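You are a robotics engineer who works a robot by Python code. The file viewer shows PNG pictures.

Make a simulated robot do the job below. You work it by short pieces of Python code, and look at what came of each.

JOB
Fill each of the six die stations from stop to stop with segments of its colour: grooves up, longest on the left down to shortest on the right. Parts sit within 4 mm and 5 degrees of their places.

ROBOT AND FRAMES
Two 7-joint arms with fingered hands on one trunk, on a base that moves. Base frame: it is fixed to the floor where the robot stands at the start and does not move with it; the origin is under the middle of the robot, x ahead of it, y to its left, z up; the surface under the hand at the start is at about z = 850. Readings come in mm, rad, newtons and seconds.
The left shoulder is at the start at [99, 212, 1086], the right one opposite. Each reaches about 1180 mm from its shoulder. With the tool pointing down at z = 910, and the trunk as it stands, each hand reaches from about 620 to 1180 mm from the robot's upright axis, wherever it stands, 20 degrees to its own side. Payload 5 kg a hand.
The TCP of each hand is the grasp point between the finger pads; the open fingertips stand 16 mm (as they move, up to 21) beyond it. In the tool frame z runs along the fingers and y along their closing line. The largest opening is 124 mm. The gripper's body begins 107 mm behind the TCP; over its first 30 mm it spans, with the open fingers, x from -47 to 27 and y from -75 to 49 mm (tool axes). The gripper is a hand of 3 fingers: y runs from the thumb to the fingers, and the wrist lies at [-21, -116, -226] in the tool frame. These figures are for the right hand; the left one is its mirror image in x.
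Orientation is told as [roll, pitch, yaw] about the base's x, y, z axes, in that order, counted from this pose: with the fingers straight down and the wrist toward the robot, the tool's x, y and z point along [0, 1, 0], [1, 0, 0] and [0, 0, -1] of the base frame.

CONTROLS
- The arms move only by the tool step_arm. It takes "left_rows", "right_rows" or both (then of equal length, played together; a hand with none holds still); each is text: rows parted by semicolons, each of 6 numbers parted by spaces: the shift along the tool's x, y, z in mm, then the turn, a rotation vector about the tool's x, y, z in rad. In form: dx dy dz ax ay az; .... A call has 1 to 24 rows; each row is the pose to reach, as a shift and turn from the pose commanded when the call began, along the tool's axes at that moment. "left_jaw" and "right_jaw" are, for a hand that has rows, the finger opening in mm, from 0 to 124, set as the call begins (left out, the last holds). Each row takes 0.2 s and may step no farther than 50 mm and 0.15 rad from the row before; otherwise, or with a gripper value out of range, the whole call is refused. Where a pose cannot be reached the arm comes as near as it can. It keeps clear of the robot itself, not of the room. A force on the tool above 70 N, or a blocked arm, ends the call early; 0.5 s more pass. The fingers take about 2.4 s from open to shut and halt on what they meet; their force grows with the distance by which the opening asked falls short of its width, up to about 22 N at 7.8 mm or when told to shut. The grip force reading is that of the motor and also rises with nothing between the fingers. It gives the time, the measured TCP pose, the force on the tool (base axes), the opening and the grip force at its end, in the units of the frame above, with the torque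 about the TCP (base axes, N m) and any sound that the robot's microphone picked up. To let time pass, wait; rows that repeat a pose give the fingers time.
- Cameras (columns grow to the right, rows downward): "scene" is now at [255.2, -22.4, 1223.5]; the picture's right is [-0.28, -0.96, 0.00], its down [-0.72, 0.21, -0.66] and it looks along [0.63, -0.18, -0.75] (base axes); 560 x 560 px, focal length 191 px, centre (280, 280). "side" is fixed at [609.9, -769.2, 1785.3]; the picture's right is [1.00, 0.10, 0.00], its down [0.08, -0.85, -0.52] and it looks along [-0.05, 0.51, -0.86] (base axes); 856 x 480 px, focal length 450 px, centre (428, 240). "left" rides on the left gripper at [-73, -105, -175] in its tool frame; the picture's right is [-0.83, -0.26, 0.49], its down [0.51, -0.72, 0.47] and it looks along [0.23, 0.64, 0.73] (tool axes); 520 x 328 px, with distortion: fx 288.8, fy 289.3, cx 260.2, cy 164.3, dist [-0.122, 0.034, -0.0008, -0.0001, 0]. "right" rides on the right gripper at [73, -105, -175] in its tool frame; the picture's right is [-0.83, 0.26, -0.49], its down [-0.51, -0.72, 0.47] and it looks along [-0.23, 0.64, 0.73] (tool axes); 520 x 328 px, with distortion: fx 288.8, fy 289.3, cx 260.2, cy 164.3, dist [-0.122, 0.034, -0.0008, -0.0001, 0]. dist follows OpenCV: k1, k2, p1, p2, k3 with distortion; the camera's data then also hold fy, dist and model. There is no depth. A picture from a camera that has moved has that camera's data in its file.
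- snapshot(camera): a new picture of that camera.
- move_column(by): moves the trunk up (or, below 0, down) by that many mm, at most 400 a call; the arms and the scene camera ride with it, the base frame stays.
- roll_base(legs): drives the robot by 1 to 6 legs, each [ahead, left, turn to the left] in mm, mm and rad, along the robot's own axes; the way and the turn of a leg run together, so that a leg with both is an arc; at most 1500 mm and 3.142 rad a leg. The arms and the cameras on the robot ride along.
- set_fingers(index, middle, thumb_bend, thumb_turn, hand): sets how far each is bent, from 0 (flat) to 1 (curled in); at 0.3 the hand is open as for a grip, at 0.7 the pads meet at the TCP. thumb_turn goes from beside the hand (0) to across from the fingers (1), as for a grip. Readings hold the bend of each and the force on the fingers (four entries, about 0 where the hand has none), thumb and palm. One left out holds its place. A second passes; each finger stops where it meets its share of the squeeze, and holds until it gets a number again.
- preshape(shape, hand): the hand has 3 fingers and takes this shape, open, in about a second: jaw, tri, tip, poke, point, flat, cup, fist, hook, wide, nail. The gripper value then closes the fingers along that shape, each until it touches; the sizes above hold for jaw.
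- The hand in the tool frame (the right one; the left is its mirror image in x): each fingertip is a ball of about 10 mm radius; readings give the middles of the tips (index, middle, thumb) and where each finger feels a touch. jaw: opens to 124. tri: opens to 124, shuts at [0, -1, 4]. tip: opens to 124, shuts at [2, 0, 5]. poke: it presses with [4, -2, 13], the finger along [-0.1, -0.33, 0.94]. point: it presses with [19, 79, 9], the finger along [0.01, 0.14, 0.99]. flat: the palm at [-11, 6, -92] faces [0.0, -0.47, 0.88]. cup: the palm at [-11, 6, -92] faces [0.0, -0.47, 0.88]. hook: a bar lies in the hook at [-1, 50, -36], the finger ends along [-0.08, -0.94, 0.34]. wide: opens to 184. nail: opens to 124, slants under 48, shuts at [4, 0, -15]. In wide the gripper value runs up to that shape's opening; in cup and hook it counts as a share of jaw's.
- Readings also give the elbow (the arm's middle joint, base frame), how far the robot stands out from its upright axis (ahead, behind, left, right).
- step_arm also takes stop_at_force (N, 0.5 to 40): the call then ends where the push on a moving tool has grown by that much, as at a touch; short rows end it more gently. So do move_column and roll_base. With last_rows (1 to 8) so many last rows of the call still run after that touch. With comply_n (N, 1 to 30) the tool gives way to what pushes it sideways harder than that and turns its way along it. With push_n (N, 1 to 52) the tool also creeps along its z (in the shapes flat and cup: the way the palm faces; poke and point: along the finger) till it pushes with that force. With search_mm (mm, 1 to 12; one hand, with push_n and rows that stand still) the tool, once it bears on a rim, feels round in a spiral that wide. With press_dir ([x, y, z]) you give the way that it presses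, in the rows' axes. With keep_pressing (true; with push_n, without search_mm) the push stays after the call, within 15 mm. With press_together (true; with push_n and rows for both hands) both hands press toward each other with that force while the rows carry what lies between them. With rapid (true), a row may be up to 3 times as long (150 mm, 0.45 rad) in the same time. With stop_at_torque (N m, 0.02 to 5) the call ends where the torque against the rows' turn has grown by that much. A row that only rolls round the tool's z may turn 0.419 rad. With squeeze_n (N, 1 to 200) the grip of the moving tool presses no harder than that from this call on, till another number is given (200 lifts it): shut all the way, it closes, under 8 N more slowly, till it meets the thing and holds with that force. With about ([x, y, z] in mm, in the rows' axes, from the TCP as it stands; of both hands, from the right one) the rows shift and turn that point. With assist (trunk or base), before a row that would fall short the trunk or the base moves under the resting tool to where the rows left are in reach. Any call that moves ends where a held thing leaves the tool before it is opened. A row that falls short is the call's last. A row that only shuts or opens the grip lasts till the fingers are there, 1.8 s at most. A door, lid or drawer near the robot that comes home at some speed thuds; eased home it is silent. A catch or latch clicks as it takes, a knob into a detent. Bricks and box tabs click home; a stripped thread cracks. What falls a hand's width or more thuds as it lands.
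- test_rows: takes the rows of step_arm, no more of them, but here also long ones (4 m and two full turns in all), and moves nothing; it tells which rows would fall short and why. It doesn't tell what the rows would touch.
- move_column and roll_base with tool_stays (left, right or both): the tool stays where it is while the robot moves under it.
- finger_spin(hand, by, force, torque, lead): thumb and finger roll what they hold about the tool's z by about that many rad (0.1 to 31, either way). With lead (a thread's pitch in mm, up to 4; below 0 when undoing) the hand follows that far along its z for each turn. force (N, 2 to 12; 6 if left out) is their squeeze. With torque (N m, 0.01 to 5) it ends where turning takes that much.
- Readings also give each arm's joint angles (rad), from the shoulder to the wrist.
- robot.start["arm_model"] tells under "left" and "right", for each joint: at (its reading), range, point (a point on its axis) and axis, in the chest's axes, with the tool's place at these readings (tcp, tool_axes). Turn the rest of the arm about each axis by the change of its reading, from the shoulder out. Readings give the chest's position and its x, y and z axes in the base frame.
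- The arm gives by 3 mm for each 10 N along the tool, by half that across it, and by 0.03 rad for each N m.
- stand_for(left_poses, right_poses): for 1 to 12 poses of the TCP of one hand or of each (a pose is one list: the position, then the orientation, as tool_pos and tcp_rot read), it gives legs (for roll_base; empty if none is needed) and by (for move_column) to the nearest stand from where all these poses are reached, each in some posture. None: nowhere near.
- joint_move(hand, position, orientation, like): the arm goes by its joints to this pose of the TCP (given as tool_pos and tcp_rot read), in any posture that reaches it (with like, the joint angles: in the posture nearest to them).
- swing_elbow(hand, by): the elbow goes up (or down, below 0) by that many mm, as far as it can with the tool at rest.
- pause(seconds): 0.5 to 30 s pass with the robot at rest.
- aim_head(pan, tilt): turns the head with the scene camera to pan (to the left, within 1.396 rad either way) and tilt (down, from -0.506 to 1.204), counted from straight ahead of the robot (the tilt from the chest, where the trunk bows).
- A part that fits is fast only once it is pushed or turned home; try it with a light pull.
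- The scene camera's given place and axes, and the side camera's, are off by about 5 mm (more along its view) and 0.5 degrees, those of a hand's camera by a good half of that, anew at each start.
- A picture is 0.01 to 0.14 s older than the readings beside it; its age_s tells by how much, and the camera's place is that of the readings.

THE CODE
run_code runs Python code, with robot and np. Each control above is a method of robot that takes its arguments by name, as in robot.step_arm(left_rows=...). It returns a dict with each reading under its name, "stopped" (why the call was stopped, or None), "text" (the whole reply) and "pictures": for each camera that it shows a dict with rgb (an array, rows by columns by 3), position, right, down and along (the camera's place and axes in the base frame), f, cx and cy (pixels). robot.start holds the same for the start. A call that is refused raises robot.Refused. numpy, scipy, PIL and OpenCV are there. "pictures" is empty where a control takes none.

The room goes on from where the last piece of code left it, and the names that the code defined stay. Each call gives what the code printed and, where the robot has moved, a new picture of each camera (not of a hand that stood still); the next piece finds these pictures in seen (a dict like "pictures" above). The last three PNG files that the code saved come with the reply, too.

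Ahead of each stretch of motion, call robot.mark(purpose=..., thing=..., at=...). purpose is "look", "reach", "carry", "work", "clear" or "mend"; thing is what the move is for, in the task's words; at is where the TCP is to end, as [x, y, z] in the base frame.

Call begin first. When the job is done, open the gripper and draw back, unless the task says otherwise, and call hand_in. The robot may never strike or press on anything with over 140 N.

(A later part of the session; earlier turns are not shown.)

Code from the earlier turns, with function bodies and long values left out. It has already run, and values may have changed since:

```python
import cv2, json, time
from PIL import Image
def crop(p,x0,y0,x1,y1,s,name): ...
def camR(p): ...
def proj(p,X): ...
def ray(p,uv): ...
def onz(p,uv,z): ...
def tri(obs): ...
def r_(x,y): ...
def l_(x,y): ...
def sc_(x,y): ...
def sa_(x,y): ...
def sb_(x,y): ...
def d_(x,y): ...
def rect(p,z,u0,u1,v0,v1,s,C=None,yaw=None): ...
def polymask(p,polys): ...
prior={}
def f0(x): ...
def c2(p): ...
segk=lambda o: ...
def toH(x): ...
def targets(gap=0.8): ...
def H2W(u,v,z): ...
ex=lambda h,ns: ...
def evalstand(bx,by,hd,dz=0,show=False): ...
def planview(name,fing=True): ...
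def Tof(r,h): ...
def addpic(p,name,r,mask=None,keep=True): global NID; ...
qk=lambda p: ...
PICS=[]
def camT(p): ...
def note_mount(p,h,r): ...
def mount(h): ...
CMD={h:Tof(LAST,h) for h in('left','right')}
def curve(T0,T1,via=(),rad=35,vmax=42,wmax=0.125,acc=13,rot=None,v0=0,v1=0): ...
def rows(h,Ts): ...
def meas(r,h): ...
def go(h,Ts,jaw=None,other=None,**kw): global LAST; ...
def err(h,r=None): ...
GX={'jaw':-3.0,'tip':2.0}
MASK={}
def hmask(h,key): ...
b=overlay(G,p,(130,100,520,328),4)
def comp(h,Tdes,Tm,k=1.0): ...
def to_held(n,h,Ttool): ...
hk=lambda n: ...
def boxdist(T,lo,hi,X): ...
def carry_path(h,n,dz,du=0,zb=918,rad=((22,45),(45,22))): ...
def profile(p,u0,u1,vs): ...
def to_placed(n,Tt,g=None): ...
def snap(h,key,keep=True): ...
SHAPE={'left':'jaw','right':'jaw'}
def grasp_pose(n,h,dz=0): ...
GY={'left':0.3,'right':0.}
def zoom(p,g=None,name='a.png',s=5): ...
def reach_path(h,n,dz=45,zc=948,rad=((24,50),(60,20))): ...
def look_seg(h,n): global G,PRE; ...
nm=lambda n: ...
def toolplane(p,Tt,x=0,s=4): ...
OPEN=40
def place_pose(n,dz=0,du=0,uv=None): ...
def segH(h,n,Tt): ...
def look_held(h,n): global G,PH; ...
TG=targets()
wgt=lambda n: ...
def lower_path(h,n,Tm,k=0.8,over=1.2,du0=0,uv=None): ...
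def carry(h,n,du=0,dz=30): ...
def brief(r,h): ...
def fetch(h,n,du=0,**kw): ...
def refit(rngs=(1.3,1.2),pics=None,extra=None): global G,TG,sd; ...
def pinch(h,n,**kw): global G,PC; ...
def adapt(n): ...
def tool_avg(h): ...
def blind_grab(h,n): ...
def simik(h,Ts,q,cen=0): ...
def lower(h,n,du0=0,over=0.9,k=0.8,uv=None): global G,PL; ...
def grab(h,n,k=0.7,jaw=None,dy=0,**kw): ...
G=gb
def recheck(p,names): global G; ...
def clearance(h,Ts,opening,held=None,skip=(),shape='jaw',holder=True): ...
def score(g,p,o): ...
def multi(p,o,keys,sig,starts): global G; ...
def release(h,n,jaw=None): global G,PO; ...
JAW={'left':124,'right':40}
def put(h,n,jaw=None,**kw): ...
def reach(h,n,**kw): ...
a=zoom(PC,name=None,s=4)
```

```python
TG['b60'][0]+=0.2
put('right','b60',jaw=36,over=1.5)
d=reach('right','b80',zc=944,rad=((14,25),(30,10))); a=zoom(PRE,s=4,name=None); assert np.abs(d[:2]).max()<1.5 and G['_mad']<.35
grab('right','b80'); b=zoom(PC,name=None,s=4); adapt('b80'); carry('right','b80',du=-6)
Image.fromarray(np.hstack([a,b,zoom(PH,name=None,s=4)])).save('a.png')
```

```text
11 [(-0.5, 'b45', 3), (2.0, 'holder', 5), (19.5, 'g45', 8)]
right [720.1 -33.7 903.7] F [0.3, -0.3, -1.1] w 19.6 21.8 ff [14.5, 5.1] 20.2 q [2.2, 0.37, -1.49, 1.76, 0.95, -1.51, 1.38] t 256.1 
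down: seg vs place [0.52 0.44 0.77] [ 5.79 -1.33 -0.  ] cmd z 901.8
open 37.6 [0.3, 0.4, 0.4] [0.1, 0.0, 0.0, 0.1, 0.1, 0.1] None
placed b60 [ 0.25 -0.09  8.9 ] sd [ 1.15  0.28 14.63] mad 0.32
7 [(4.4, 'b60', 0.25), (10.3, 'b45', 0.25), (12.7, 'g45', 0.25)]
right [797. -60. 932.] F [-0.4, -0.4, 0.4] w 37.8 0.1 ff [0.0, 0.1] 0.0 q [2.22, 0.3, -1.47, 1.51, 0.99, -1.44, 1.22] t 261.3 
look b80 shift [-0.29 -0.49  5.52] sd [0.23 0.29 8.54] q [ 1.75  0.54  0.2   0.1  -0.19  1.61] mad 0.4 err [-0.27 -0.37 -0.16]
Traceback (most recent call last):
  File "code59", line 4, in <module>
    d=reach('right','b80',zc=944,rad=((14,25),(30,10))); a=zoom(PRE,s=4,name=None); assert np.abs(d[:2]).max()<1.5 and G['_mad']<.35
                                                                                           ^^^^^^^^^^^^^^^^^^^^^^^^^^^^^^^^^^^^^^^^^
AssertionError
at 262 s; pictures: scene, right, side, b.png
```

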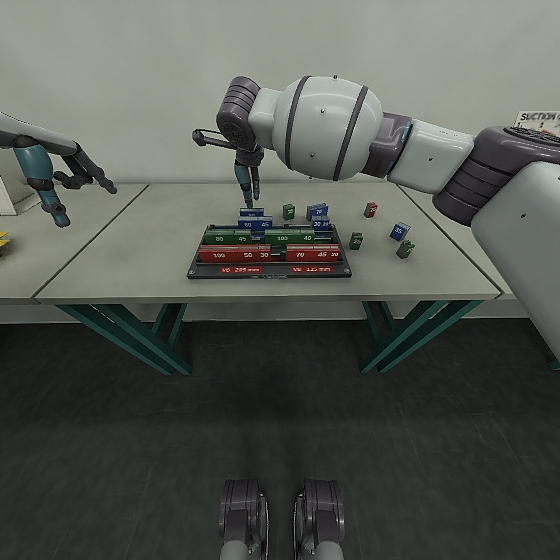

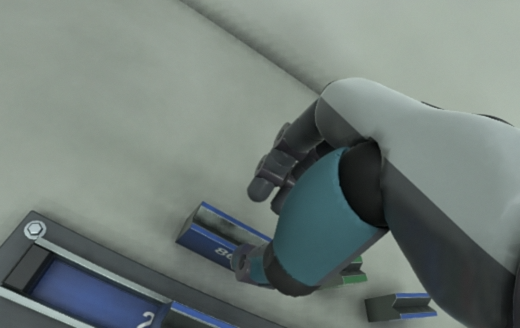

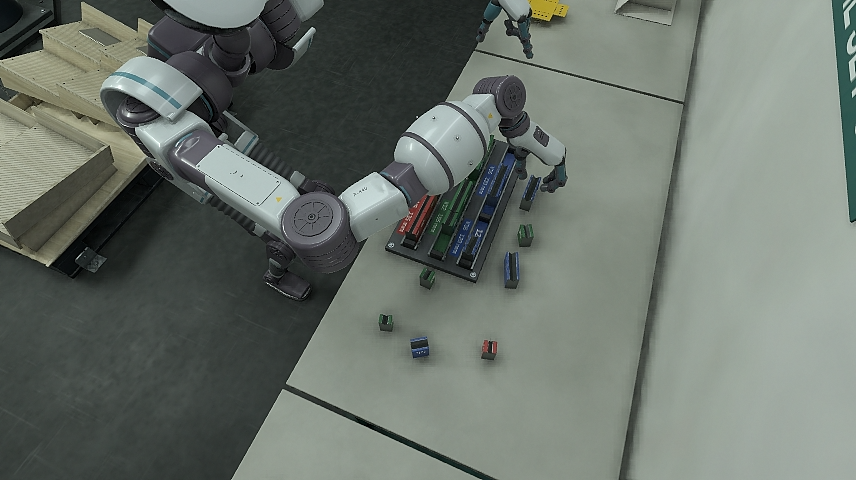

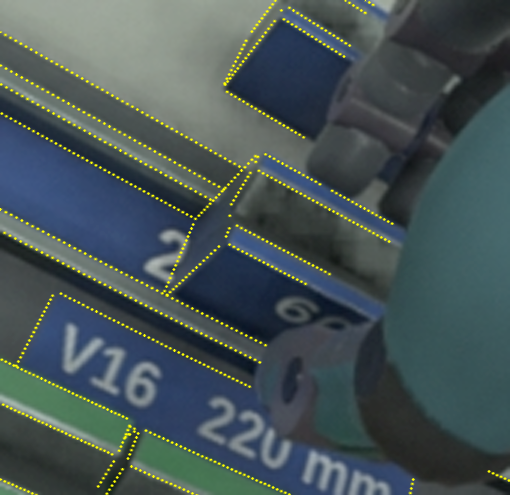

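```python
for n in('g80','g45'):
    for q in PICS:
        if q['name']=='right' and ('p:r100' in q['objs']): q['objs']=[x for x in q['objs'] if x!='p:'+n]
t=time.time(); refit(rngs=(1.6,1.2)); print(time.time()-t)
print(np.array([[G[k] for k in qk(q)] for q in PICS if q['name']=='right']).std(0),np.array([[G[k] for k in qk(q)] for q in PICS if q['name']=='right']).mean(0))
print(np.array([G[k] for k in qk(PRE)]),toolT(G,PRE)[:3,3]-CMD['right'][:3,3])
overlay(G,PRE,(0,180,460,328),3.5,'a.png');
```

```text
{'hx': 622.27, 'hy': -75.04, 'hyaw': -299.97, 'z0': 850.91, 'zp': 865.43, 'zs': 1.73, 'pitch': 70.09, 'cl': 6.79, 'sw': 11.36, 'se': 11.36, 'ri': 15.28, 'rb': 13.53, 'rh': 10.62, 'sh': 18.22, '_mad': 0.25}
[[ 1.04  1.53 -5.6   1.23  2.2   0.25  0.25  0.25  0.36  0.39  0.39  0.38]
 [ 1.76  0.95  0.92 -1.47 -0.85  0.47  0.28  0.26  0.36  0.44  0.46  0.39]]
{'g45': [1.0, -0.3, 4.3], 'r20': [0.1, -0.6, 10.5], 'g80': [-0.1, -0.2, 7.5], 'b30': [0.5, 0.2, 9.8], 'r45': [0.9, -0.6, -0.1], 'b20': [-0.2, -0.4, 34.4], 'b45': [-0.1, 0.2, -6.3], 'r30': [1.0, 0.3, 13.3], 'g40': [0.7, -0.3, -17.3], 'g100': [0.1, -0.5, -0.5], 'r50': [0.2, 0.1, -11.0], 'r70': [2.2, 0.9, -1.5], 'b60': [0.8, -0.3, 5.0], 'r100': [1.2, 0.1, -13.3]}
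60.66661834716797
[0.62 0.66 0.55 0.5  0.67 0.66] [ 0.03 -0.05  0.01 -0.   -0.01  0.01]
[0.95 0.65 0.56 0.12 0.06 0.9 ] [-1.07 -0.26  0.19]
at 262 s; pictures: a.png
```

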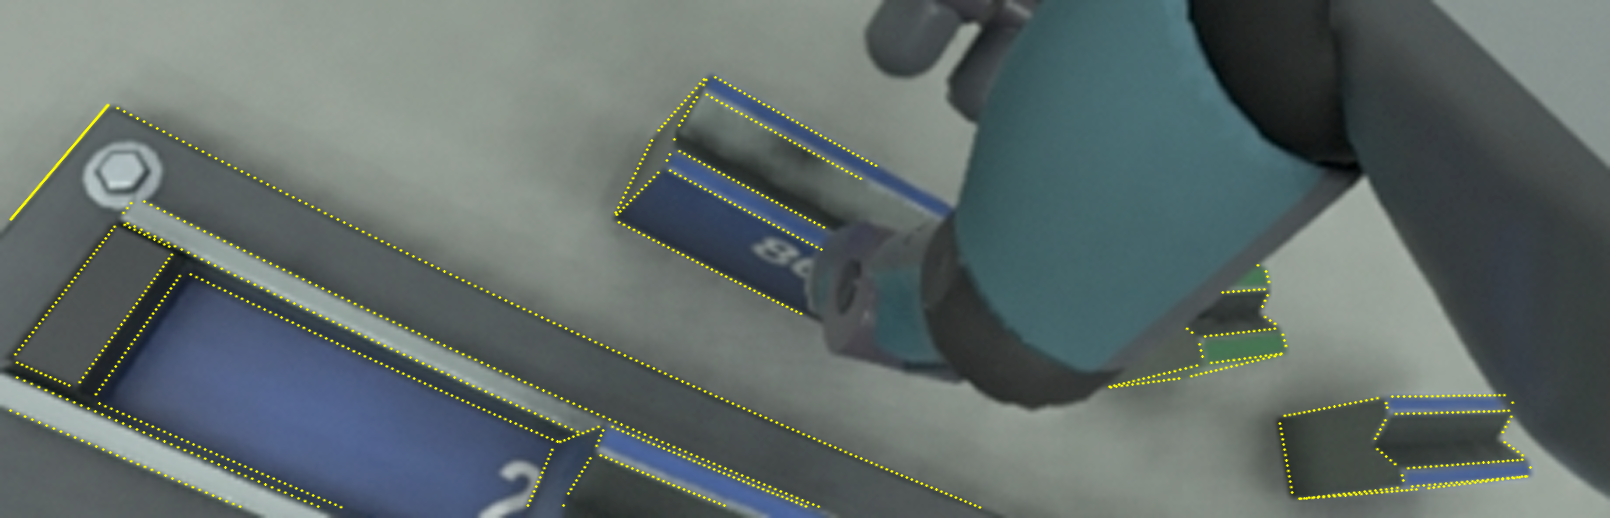

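```python
grab('right','b80'); b=zoom(PC,name=None,s=4); adapt('b80'); carry('right','b80',du=-6)
Image.fromarray(np.hstack([b,zoom(PH,name=None,s=4)])).save('a.png')
```

```text
[(6.5, 'b80', 5), (15.0, 'holder', 5), (18.2, 'b60', 4)]
right [796.5 -59.2 887.7] F [0.7, -0.4, -0.4] w 21.2 21.7 ff [12.1, 7.9] 18.9 q [2.18, 0.3, -1.51, 1.52, 0.94, -1.42, 1.25] t 266.5 
[[9.1, 18.6, 4.9], [-14.7, 18.2, 4.9], [-0.1, -21.9, 2.6]]
held [  0.02  -0.42 -14.32   0.55   5.42   4.04] -> [  0.17  -0.27 -14.25   5.62   7.11   8.14] mad 0.31
place b80 0.6 room left/right 2.5 1.0
9 928 [(5.3, 'b60', 7.25), (13.5, 'holder', 9), (32.0, 'g80', 9)]
right [740.8  39.9 934.2] F [0.5, -0.6, -6.0] w 19.9 22.0 ff [11.6, 7.1] 18.7 q [2.25, 0.2, -1.48, 1.62, 0.99, -1.56, 1.39] t 271.0 
held [ -0.18  -0.57 -14.35  -1.73  12.82  -7.75] sd [ 0.26  0.44  0.51 11.32 14.05 10.12] q [ 0.62  0.18  0.08 -0.83 -0.04  0.93] mad 0.23
seg vs place (array([-5.79, -0.95, 30.2 ]), array([ -8.29,   9.21, -14.05])) err [-0.68 -0.64  0.31]
at 271 s; pictures: scene, right, side, a.png
```

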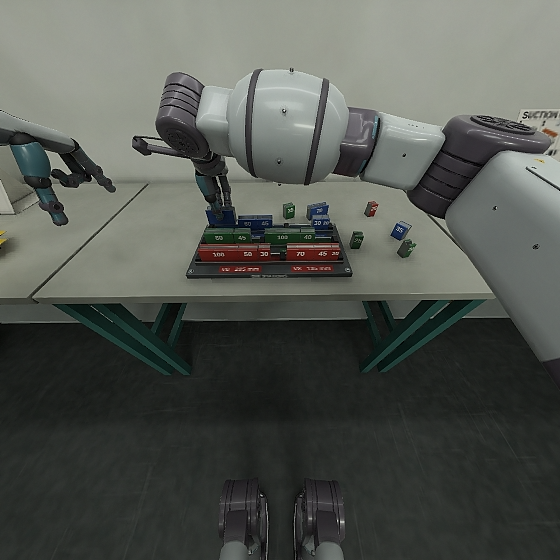

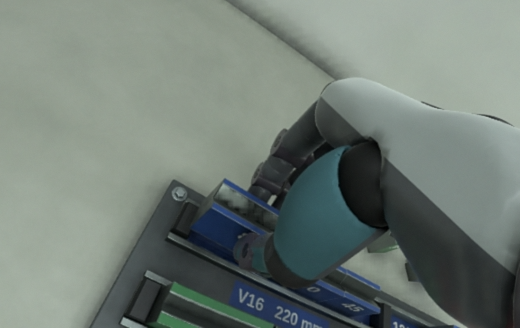

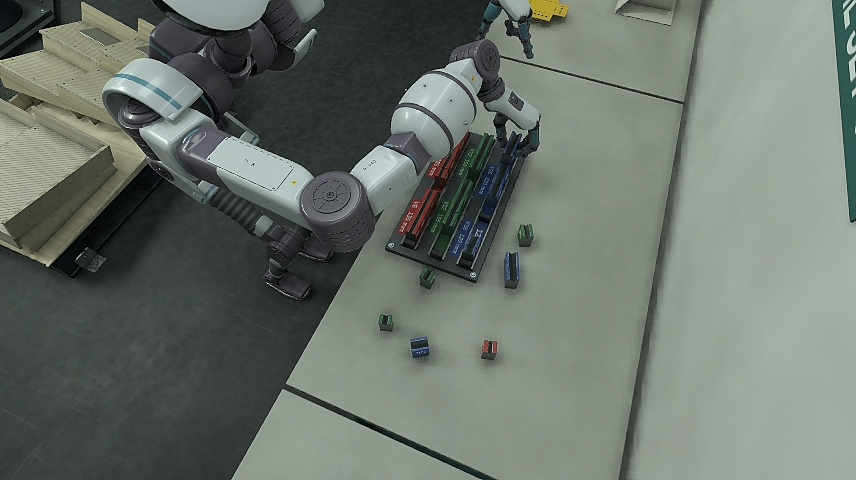

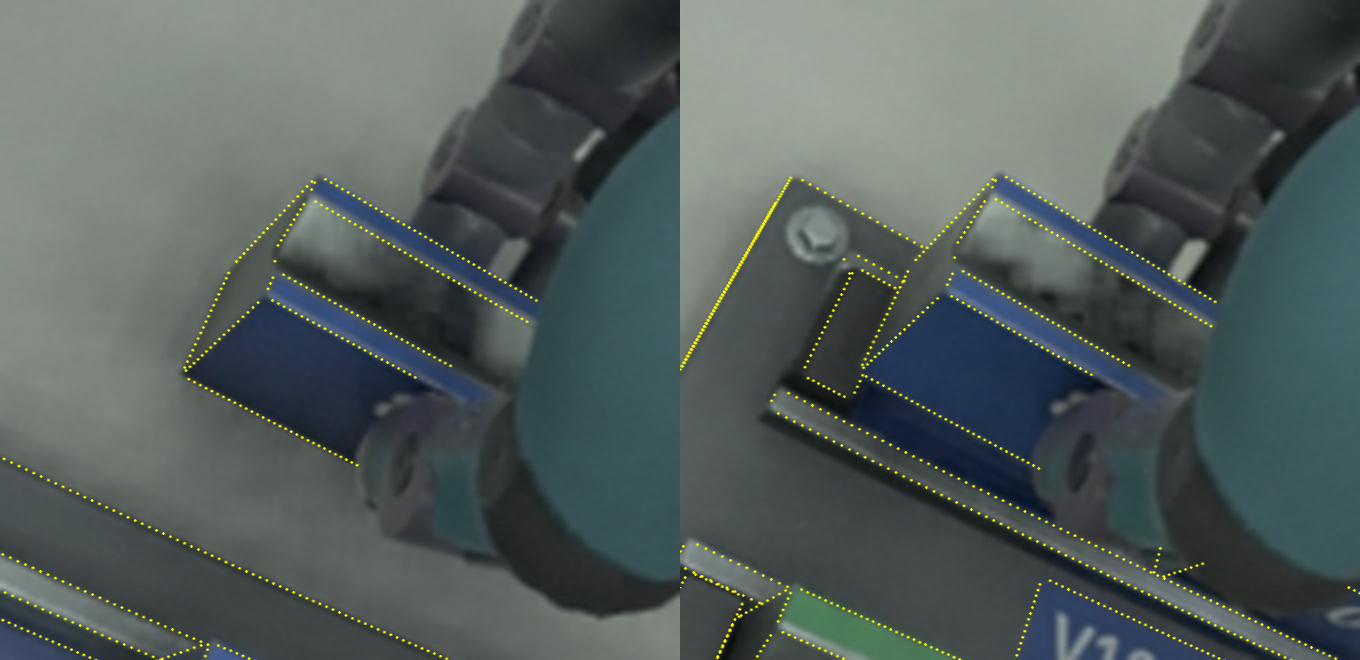

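```python
TG['b80'][0]+=0.1
put('right','b80',jaw=38,over=1.3)
def fetch(h,n,du=0,jaw=None,**kw):
    d=reach(h,n,**kw); a=zoom(PRE,name='a.png',s=3); assert np.abs(d[:2]).max()<1.8 and abs(d[2])<45 and G['_mad']<.4
    grab(h,n,jaw=jaw); b=zoom(PC,name=None,s=3); adapt(n); carry(h,n,du)
    Image.fromarray(np.hstack([a,b,zoom(PH,name=None,s=3)])).save('a.png')
fetch('right','b70',du=-6)
```

```text
11 [(1.4, 'b60', 3), (1.8, 'holder', 5), (19.4, 'g80', 8)]
right [740.7  34.6 904.1] F [-1.1, -0.4, -3.5] w 19.9 21.9 ff [11.5, 7.8] 19.5 q [2.21, 0.21, -1.5, 1.64, 0.95, -1.54, 1.4] t 275.7 
down: seg vs place [ 0.4  -0.02  0.7 ] [ 6.  -3.  -4.5] cmd z 902.2
open 38.6 [0.0, -0.3, -0.1] [0.0, 0.0, 0.1, 0.0, 0.0, 0.0] None
placed b80 [ 0.96 -0.37 -4.89] sd [ 0.3   0.29 10.24] mad 0.27
12 [(5.2, 'b80', 1.25), (12.1, 'g80', 0.25), (14.7, 'holder', 0.25)]
right [ 748.9 -285.1  931.6] F [0.7, -0.4, 0.5] w 38.6 0.1 ff [0.0, 0.0] 0.0 q [2.16, 0.71, -1.39, 1.58, 1.22, -1.17, 0.56] t 281.5 
look b70 shift [0.06 0.14 0.28] sd [0.25 0.28 9.87] q [ 0.1   0.2   0.58  0.35  0.18 -0.05] mad 0.4 err [-0.02  0.11 -0.65]
[(7.2, 'b70', 5), (32.8, 'holder', 5), (40.2, 'b20', 5)]
right [ 748.8 -284.3  887.3] F [-0.2, 0.9, 0.5] w 22.9 21.7 ff [8.5, 2.7] 10.8 q [2.12, 0.72, -1.42, 1.59, 1.18, -1.12, 0.58] t 285.6 
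[[8.0, 19.1, 4.5], [-16.2, 20.0, 3.9], [0.8, -22.5, 3.3]]
held [ -1.17  -0.37 -14.49   2.81  -1.04  -0.11] -> [ -0.89  -0.21 -14.42   7.93  -0.7   -1.45] mad 0.34
place b70 0.3 room left/right 2.5 1.0
9 928 [(5.5, 'b30', 7.5), (13.5, 'holder', 9), (22.8, 'b20', 5.75)]
right [ 671.  -182.7  933.7] F [-0.5, -0.6, -6.7] w 21.1 21.7 ff [13.5, 5.9] 19.3 q [2.22, 0.66, -1.45, 1.9, 1.03, -1.47, 1.21] t 290.1 
held [ -0.38  -0.47 -14.36   3.13 -14.33   8.46] sd [ 0.29  0.4   0.51 10.61 14.28 10.29] q [ 0.52  0.88  0.49  0.01  0.67 -0.4 ] mad 0.23
seg vs place (array([-5.51, -2.34, 29.28]), array([ -4.08, -17.58,  13.13])) err [-1.78  1.04 -0.78]
at 290 s; pictures: scene, right, side, b.png, a.png
```

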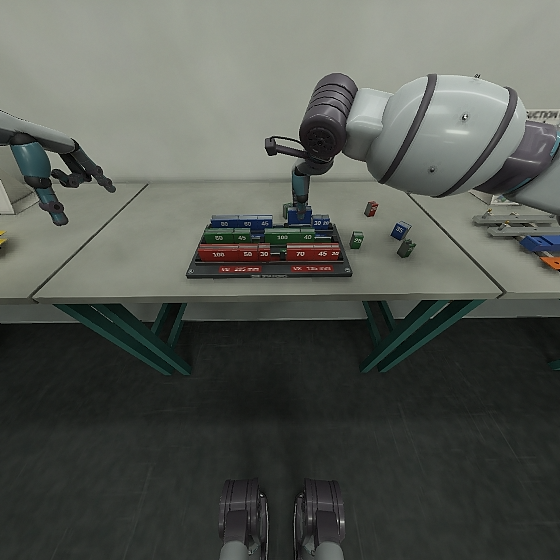

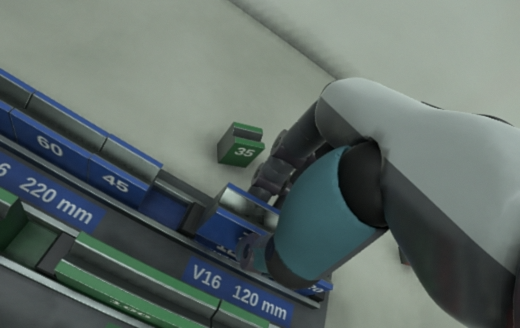

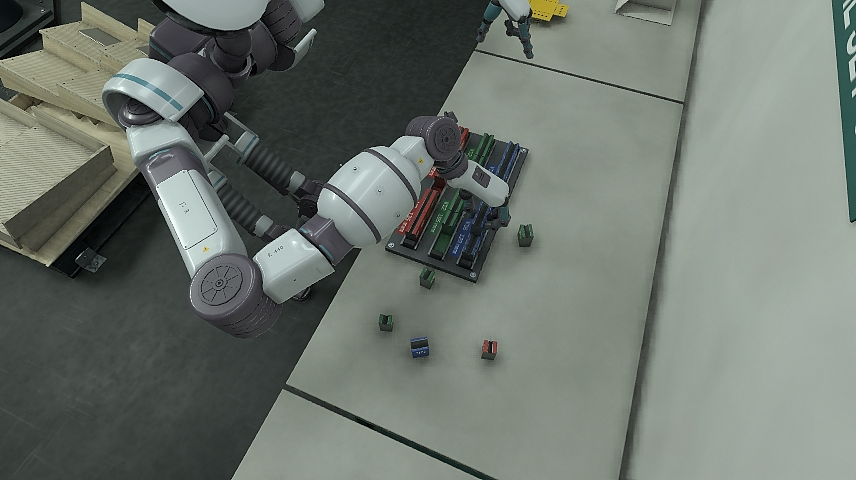

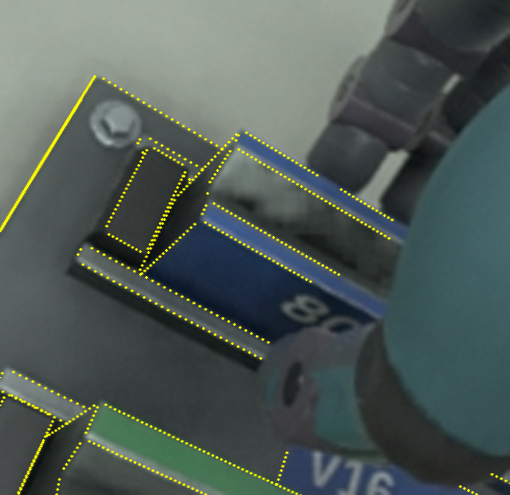

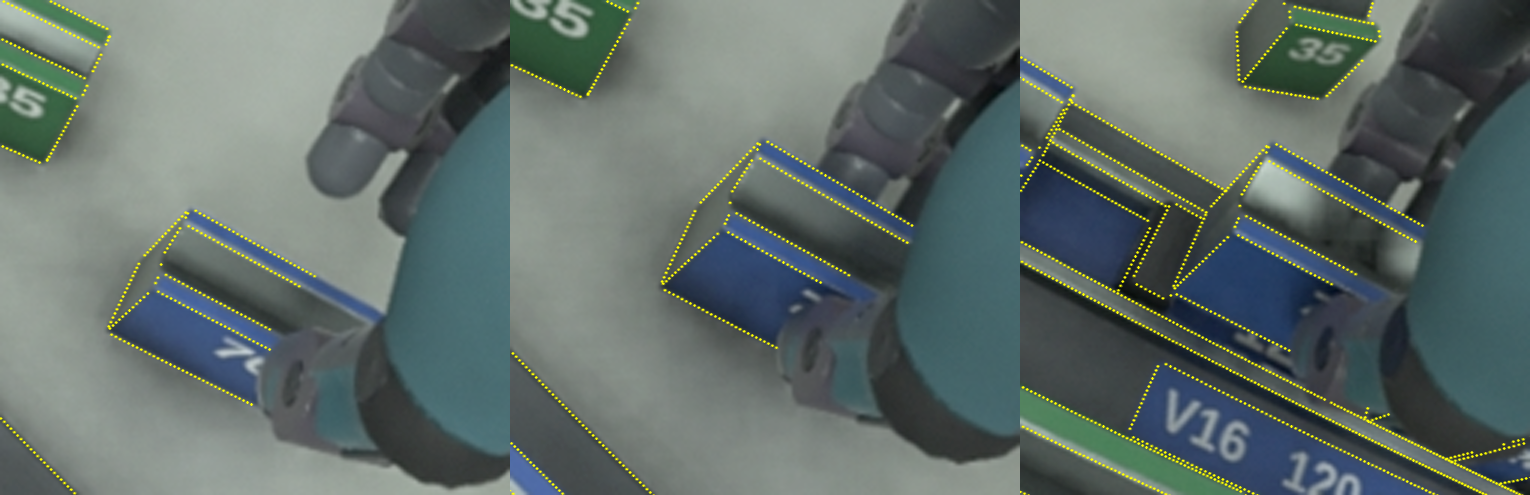

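```python
TG['b70'][0]+=0.1
put('right','b70',jaw=38,over=1.2,k=0.75)
SHAPE['right']='tip'; GY['right']=-0.6
Ts=reach_path('right','g35',dz=52,zc=948,rad=((16,30),(30,8))); c=clearance('right',Ts,38); print(len(Ts),c); assert c[0][0]>3
t=robot.test_rows(right_rows=rows('right',Ts))['text']; assert t.startswith('every row'),t
robot.mark(purpose='reach',thing=nm('g35'),at=grasp_pose('g35','right')[:3,3].round(1).tolist())
r=go('right',Ts); brief(r,'right')
r=robot.preshape(shape='tip',hand='right'); LAST=r; brief(r,'right'); print(r['right_fingertips'])
```

```text
11 [(0.6, 'b30', 4), (0.7, 'holder', 5), (20.5, 'g40', 8)]
right [ 672.9 -188.4  903.3] F [-0.4, 0.5, -3.3] w 20.6 21.7 ff [14.2, 5.0] 19.5 q [2.17, 0.68, -1.46, 1.91, 0.98, -1.42, 1.24] t 294.6 
down: seg vs place [-0.15  0.69  0.68] [  6.98 -11.88  -1.75] cmd z 902.3
open 37.7 [-0.1, 0.6, 0.0] [0.0, 0.0, 0.0, 0.0, 0.1, 0.1] None
placed b70 [0.47 0.36 6.41] sd [ 0.33  0.26 11.39] mad 0.27
8 [(4.9, 'b70', 0.25), (13.2, 'g40', 0.25), (14.8, 'holder', 0.25)]
right [ 782.  -188.9  939.6] F [-0.7, -0.4, -0.2] w 37.7 0.0 ff [0.0, 0.0] 0.0 q [2.18, 0.56, -1.4, 1.53, 1.23, -1.17, 0.55] t 300.5 
right [ 782.3 -188.9  939.1] F [0.1, -0.2, -1.4] w 117.0 0.0 ff [0.0, 0.1] 0.1 q [2.18, 0.56, -1.4, 1.53, 1.23, -1.17, 0.55] t 301.5 
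[[0.0, 69.9, 3.3], [-13.1, -4.2, -51.4], [0.9, -72.2, 1.7]]
at 302 s; pictures: scene, right, side, b.png
```

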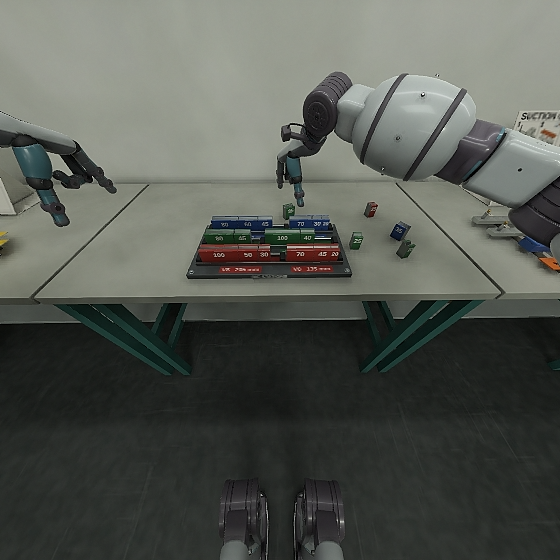

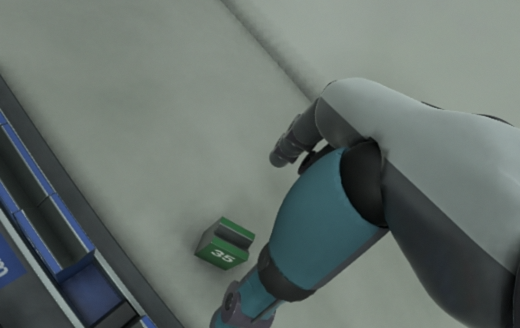

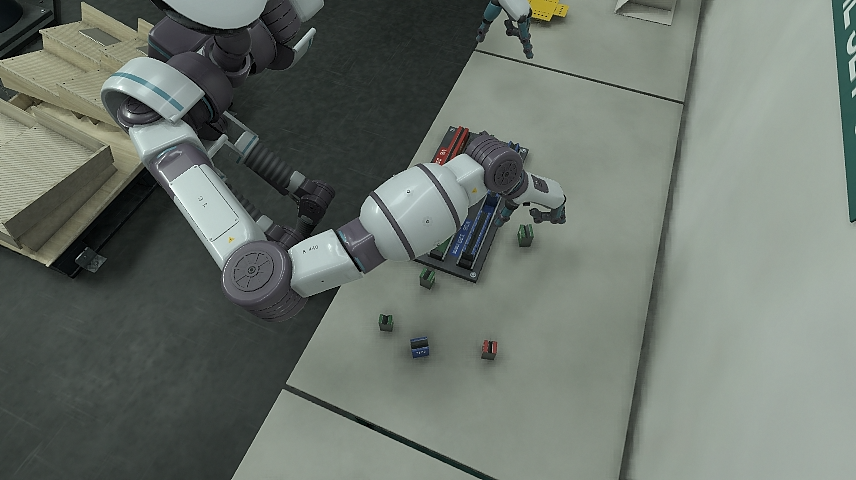

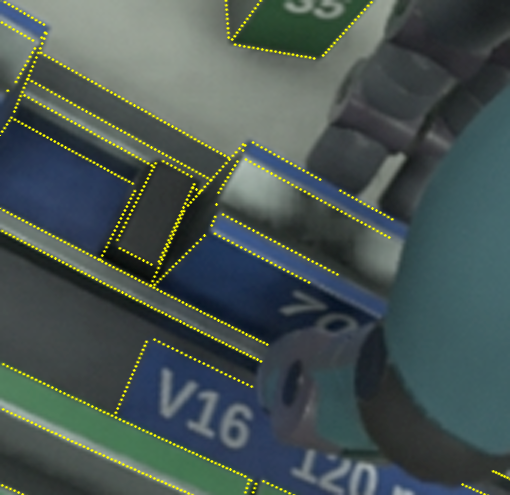

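```python
mk=MASK['tip48']; MASK['tip48']=[[(0,100),(180,70),(235,115),(252,150),(250,172),(228,178),(250,235),(263,262),(292,275),(312,328),(0,328)]]
d=look_seg('right','g35'); a=zoom(PRE,name=None,s=3); MASK['tip48']=mk; assert np.abs(d[:2]).max()<1.5
Ts=curve(CMD['right'],comp('right',grasp_pose('g35','right'),toolT(G,PRE),.7),vmax=9,acc=5); c=clearance('right',Ts,124,shape='tip'); print(len(Ts),c); assert c[0][0]>3
r=go('right',Ts,jaw=38); brief(r,'right'); assert not r['stopped']
pinch('right','g35'); b=zoom(PC,name=None,s=3); adapt('g35'); carry('right','g35',du=6)
Image.fromarray(np.hstack([a,b,zoom(PH,name=None,s=3)])).save('a.png')
```

```text
look g35 shift [-0.28  0.29 -1.74] sd [ 0.26  0.27 12.21] q [ 0.76 -0.11  0.05  0.26  0.1  -0.86] mad 0.3 err [-1.02 -0.14  0.03]
8 [(7.6, 'b70', 7), (9.6, 'holder', 8), (26.8, 'b30', 6.75)]
right [ 782.7 -188.1  887.2] F [0.1, 0.7, -0.5] w 35.3 0.1 ff [0.0, 0.0] 0.0 q [2.13, 0.56, -1.43, 1.53, 1.18, -1.11, 0.57] t 307.0 
right [ 783.  -188.4  887.1] F [0.1, 0.0, 0.3] w 19.0 22.4 ff [20.4, 0.0] 20.5 q [2.13, 0.56, -1.43, 1.53, 1.18, -1.11, 0.57] t 308.6 
[[4.3, 18.0, 5.4], [-12.6, -4.2, -65.5], [-0.9, -20.7, 2.7]]
held [ -0.39  -1.08 -14.72  -1.38  -5.26   1.36] -> [ -0.79  -0.89 -14.72  -4.97  -7.53  13.1 ] mad 0.42
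place g35 0.6 room left/right 0.7 2.1
11 928 [(5.6, 'g40', 9.5), (16.0, 'b70', 7.25), (16.1, 'b30', 7.5)]
right [ 588.2 -222.5  932.6] F [-0.2, 0.5, -3.5] w 18.1 22.1 ff [20.5, 0.1] 20.3 q [2.22, 0.85, -1.44, 2.12, 1.04, -1.48, 1.26] t 313.1 
held [ -1.19  -0.1  -14.49 -23.35  -8.49  -9.15] sd [ 0.37  0.49  0.55 15.4  19.17 17.44] q [-0.07  0.37 -0.27 -0.36  0.62  1.03] mad 0.23
seg vs place (array([ 5.01,  0.2 , 29.95]), array([-18.62,  -2.81, -23.71])) err [ 0.03  0.72 -0.29]
at 313 s; pictures: scene, right, side, a.png
```

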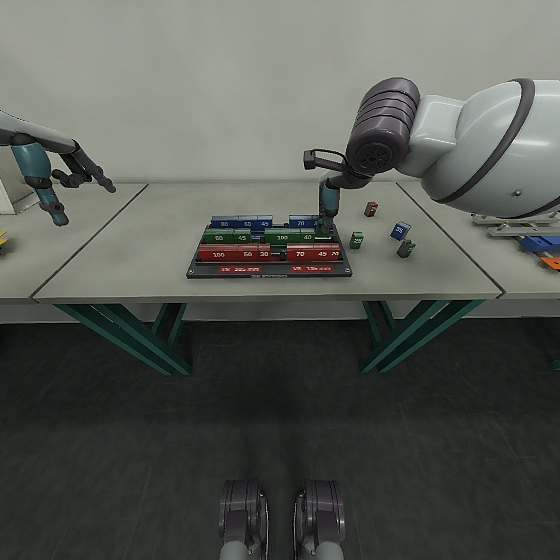

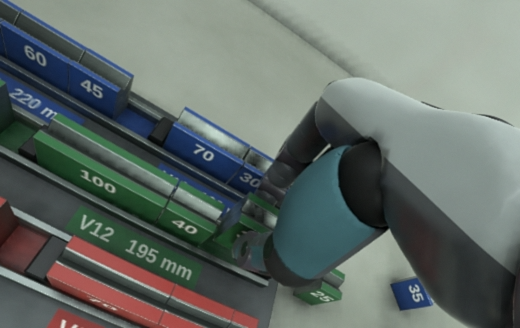

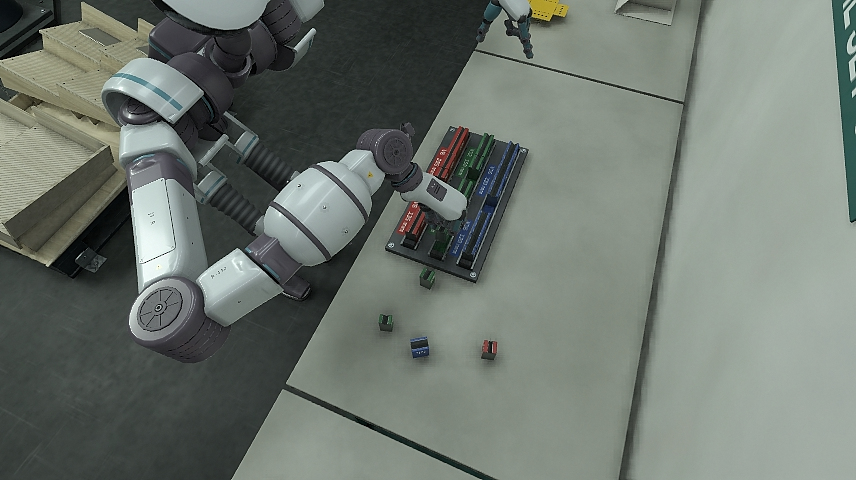

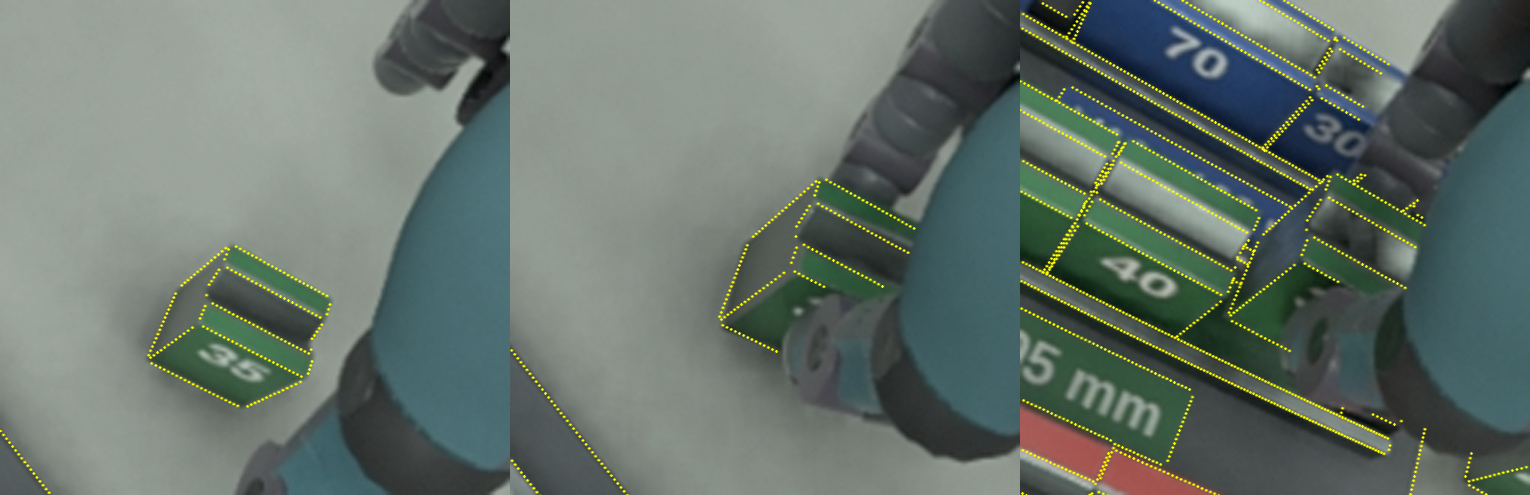

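```python
TG['g35'][0]-=1.0
put('right','g35',jaw=33,over=1.2)
GX['tip']=1.2
recheck(PO,['g100','g40','g35'])
fetch('right','g20',du=6,jaw=38)
```

```text
11 [(0.2, 'g40', 3), (2.1, 'holder', 5), (16.2, 'b30', 8)]
right [ 588.8 -218.1  902.9] F [2.4, -1.5, -1.1] w 18.2 22.1 ff [22.3, 0.0] 19.4 q [2.16, 0.86, -1.45, 2.14, 0.97, -1.44, 1.27] t 317.7 
down: seg vs place [ 1.01  0.05 -0.43] [ 4.58 -1.01  6.86] cmd z 902.4
open 35.3 [0.1, -0.5, 0.4] [0.1, 0.0, 0.1, 0.1, 0.0, 0.0] None
placed g35 [ 0.76 -0.18 15.33] sd [ 1.31  0.27 23.59] mad 0.3
{'g100': (-0.0, 0.2), 'g40': (0.8, 0.4), 'g35': (0.9, 0.9)}
10 [(3.6, 'g35', 1.25), (10.7, 'b30', 0.25), (11.6, 'g40', 0.25)]
right [ 482.4 -437.   933.6] F [-0.3, 0.1, -1.0] w 35.0 0.1 ff [0.1, 0.1] 0.0 q [2.12, 1.36, -1.34, 2.08, 1.36, -1.13, 0.46] t 324.0 
look g20 shift [  0.01  -0.04 -18.81] sd [ 0.29  0.33 20.29] q [-0.15 -0.33 -0.78 -0.51  0.62  0.05] mad 0.2 err [-2.   -0.31  1.31]
[(4.5, 'g20', 5), (31.5, 'b35', 5), (95.5, 'g25', 5)]
right [ 484.  -437.3  885.7] F [0.0, 0.9, -0.8] w 23.9 22.0 ff [17.9, 0.0] 18.0 q [2.13, 1.37, -1.44, 2.09, 1.3, -1.05, 0.51] t 328.5 
[[1.7, 18.1, 3.9], [-11.8, -5.0, -65.1], [0.3, -21.0, 2.4]]
held [ -0.79  -1.06 -13.69   2.82  -5.52  -0.42] -> [ -0.71   0.02 -13.62  -9.04   6.01  35.45] mad 0.23
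place g20 0.7 room left/right 0.6 1.2
11 922 [(6.4, 'g35', 11), (13.5, 'holder', 11), (27.1, 'g25', 7.5)]
right [ 578.5 -251.1  931.9] F [-0.3, -0.1, -1.6] w 23.3 22.2 ff [18.6, 0.0] 18.4 q [2.2, 0.9, -1.43, 2.13, 1.03, -1.48, 1.24] t 332.8 
held [ -1.48   0.24 -13.61 -18.03   0.28  38.65] sd [ 0.34  0.42  0.54 15.62 16.91 14.31] q [-0.47  0.2  -0.46 -0.55  0.31 -0.32] mad 0.24
seg vs place (array([ 5.8 ,  0.59, 28.9 ]), array([-12.95,  -4.98,   2.85])) err [ 0.51 -0.63 -1.1 ]
at 333 s; pictures: scene, right, side, b.png, a.png
```

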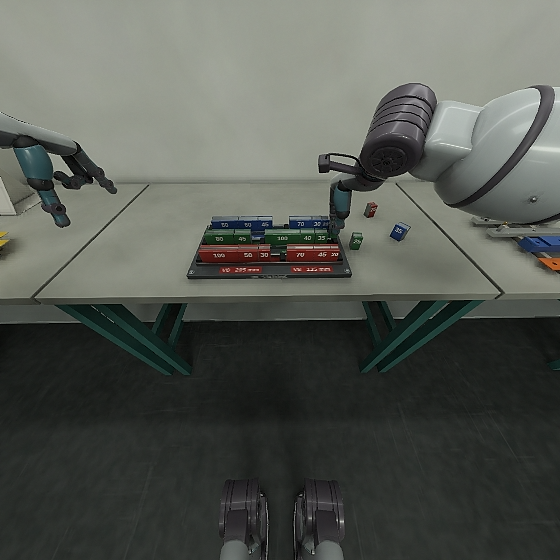

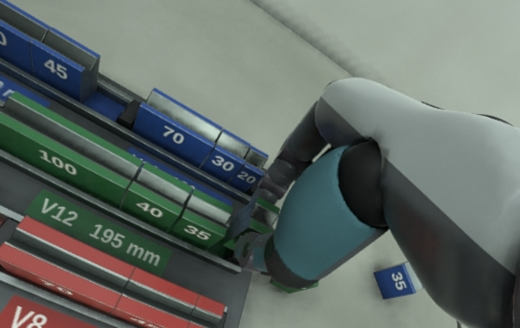

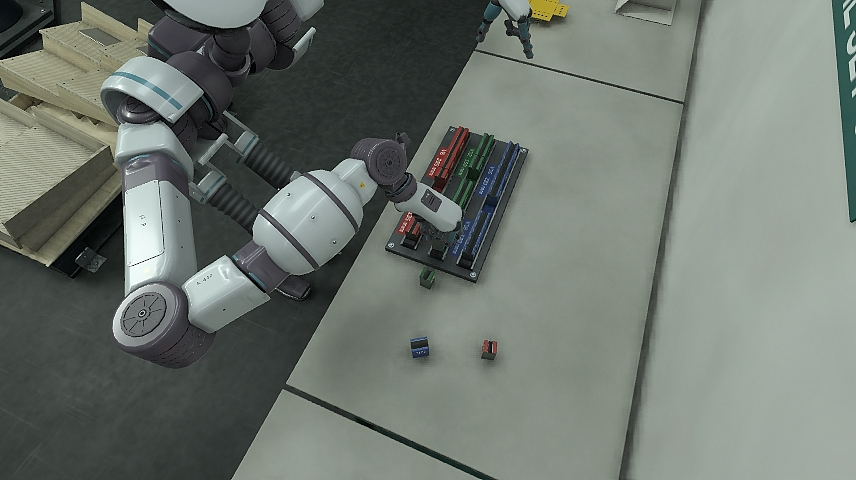

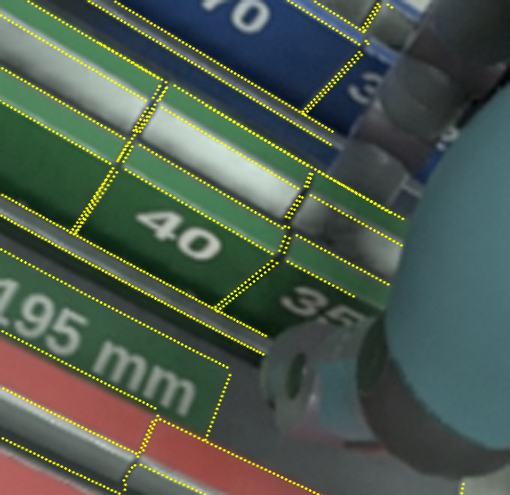

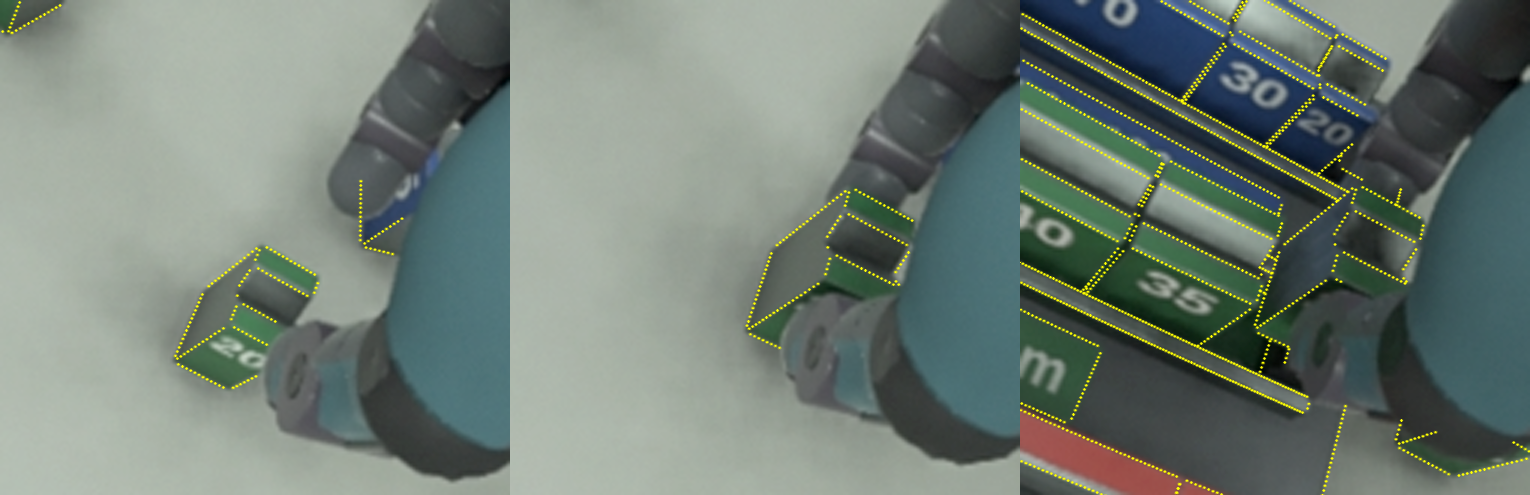

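```python
recheck(PH,['g100','g40','g35']); adapt('g20'); TG['g20'][0]-=1.4; print(segH('right','g20',toolT(G,PH)))
put('right','g20',jaw=33,over=1.2,k=0.9)
recheck(PO,['g100','g40','g35','g20'])
```

```text
{'g100': (0.3, 0.4), 'g40': (1.0, 0.4), 'g35': (1.6, 0.3)}
place g20 1.2 room left/right 0.4 0.7
(array([ 6.78,  0.6 , 28.9 ]), array([-13.21,  -4.88,   2.82]))
11 [(-1.5, 'g35', 4.25), (1.8, 'holder', 5), (16.5, 'b20', 8)]
right [ 580.2 -244.   903. ] F [-0.2, -0.2, 1.0] w 23.3 21.4 ff [18.9, 0.0] 19.0 q [2.17, 0.9, -1.47, 2.15, 0.97, -1.44, 1.28] t 337.7 
down: seg vs place [-0.15 -0.57  0.3 ] [ 0.2  -4.81  6.52] cmd z 901.6
open 32.9 [0.3, -0.1, -0.8] [0.0, 0.1, 0.1, 0.1, 0.0, 0.0] None
placed g20 [-0.36 -0.96 12.04] sd [ 0.56  0.3  22.89] mad 0.43
{'g100': (0.4, 0.9), 'g40': (0.6, 0.4), 'g35': (1.4, 0.8), 'g20': (-0.4, 0.5)}
at 340 s; pictures: scene, right, side, b.png
```

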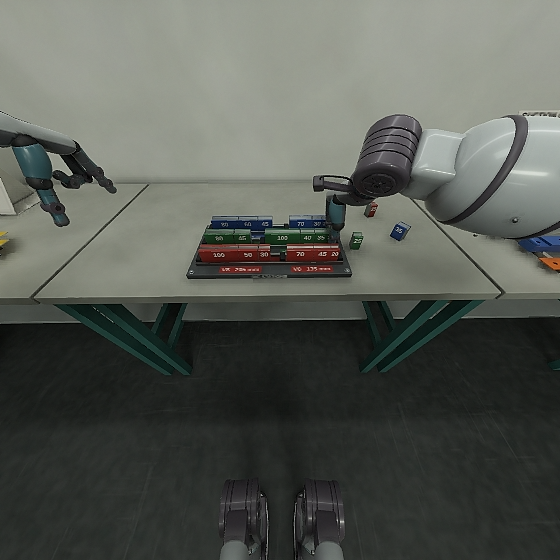

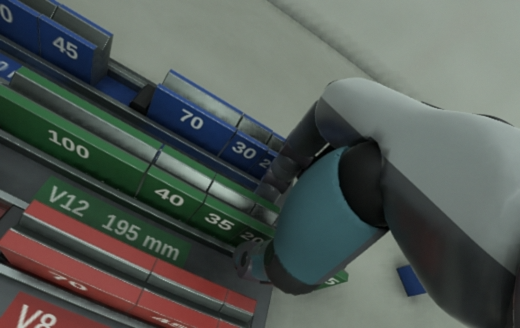

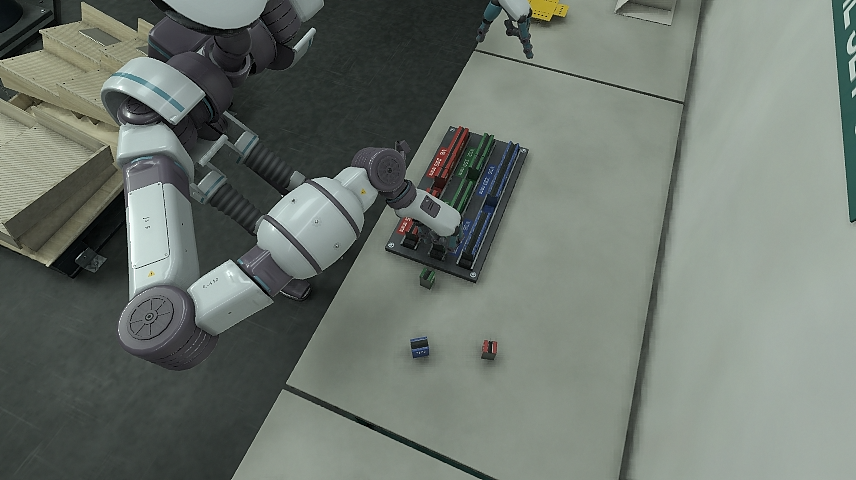

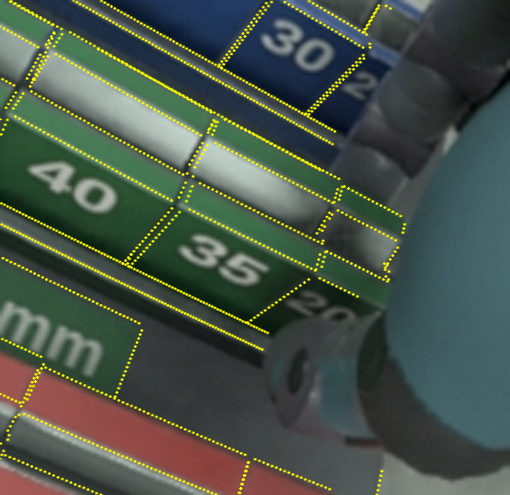

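```python
G['p:g35x']=targets()['g35'][0]+0.5
fetch('right','g25',du=6,jaw=38)
recheck(PH,['g80','g45']); adapt('g25'); print(segH('right','g25',toolT(G,PH)),G['p:g80y']-TG['g80'][1],G['p:g80a'],G['p:g45y']-TG['g45'][1])
```

```text
7 [(3.0, 'g20', 0.25), (6.2, 'g35', 0.25), (10.9, 'b20', 0.25)]
right [ 560.2 -324.7  931.6] F [-0.3, -0.8, -0.3] w 34.8 0.0 ff [0.0, 0.1] 0.0 q [2.19, 1.04, -1.41, 2.11, 1.07, -1.42, 1.14] t 343.6 
look g25 shift [-0.   -0.19 -6.45] sd [ 0.21  0.32 21.66] q [-0.99 -0.14 -0.36 -0.06 -0.29  0.54] mad 0.27 err [-0.12 -0.77  0.33]
[(6.0, 'g25', 3.5), (33.8, 'holder', 5), (63.0, 'g20', 5)]
right [ 559.8 -323.3  886.3] F [-0.2, -0.2, 0.0] w 22.4 21.8 ff [16.5, 0.0] 16.5 q [2.15, 1.04, -1.46, 2.13, 1.0, -1.38, 1.19] t 348.4 
[[2.4, 17.1, 4.8], [-12.9, -3.9, -59.2], [0.2, -23.2, 2.6]]
held [ -0.07   0.47 -14.32   1.7    0.37  -0.26] -> [  0.36  -1.07 -14.34  -1.45   3.48  28.79] mad 0.3
place g25 0.9 room left/right 0.7 1.3
13 928 [(6.5, 'g100', 11.25), (6.6, 'g45', 13), (13.5, 'holder', 13)]
right [644.9 -44.5 933.6] F [-0.2, -0.1, -3.0] w 21.2 22.1 ff [19.8, 0.1] 19.7 q [2.24, 0.45, -1.48, 1.96, 1.01, -1.62, 1.48] t 353.6 
held [  0.15  -0.96 -14.28  -7.18  -0.28  33.39] sd [ 0.38  0.47  0.55 18.32 20.52 15.79] q [ 0.63  0.22 -0.71 -0.25 -0.33  0.25] mad 0.28
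seg vs place (array([ 5.86,  0.71, 30.79]), array([-5.94, -1.26,  5.31])) err [ 0.67 -0.29  0.73]
{'g80': (-0.0, 0.2), 'g45': (1.2, 0.3)}
place g25 1.1 room left/right 0.6 1.2
(array([ 5.79,  0.73, 30.86]), array([-6.73, -1.13,  4.86])) 0.1915443300543913 9.415700257444701 -0.31277398533227974
at 354 s; pictures: scene, right, side, a.png
```

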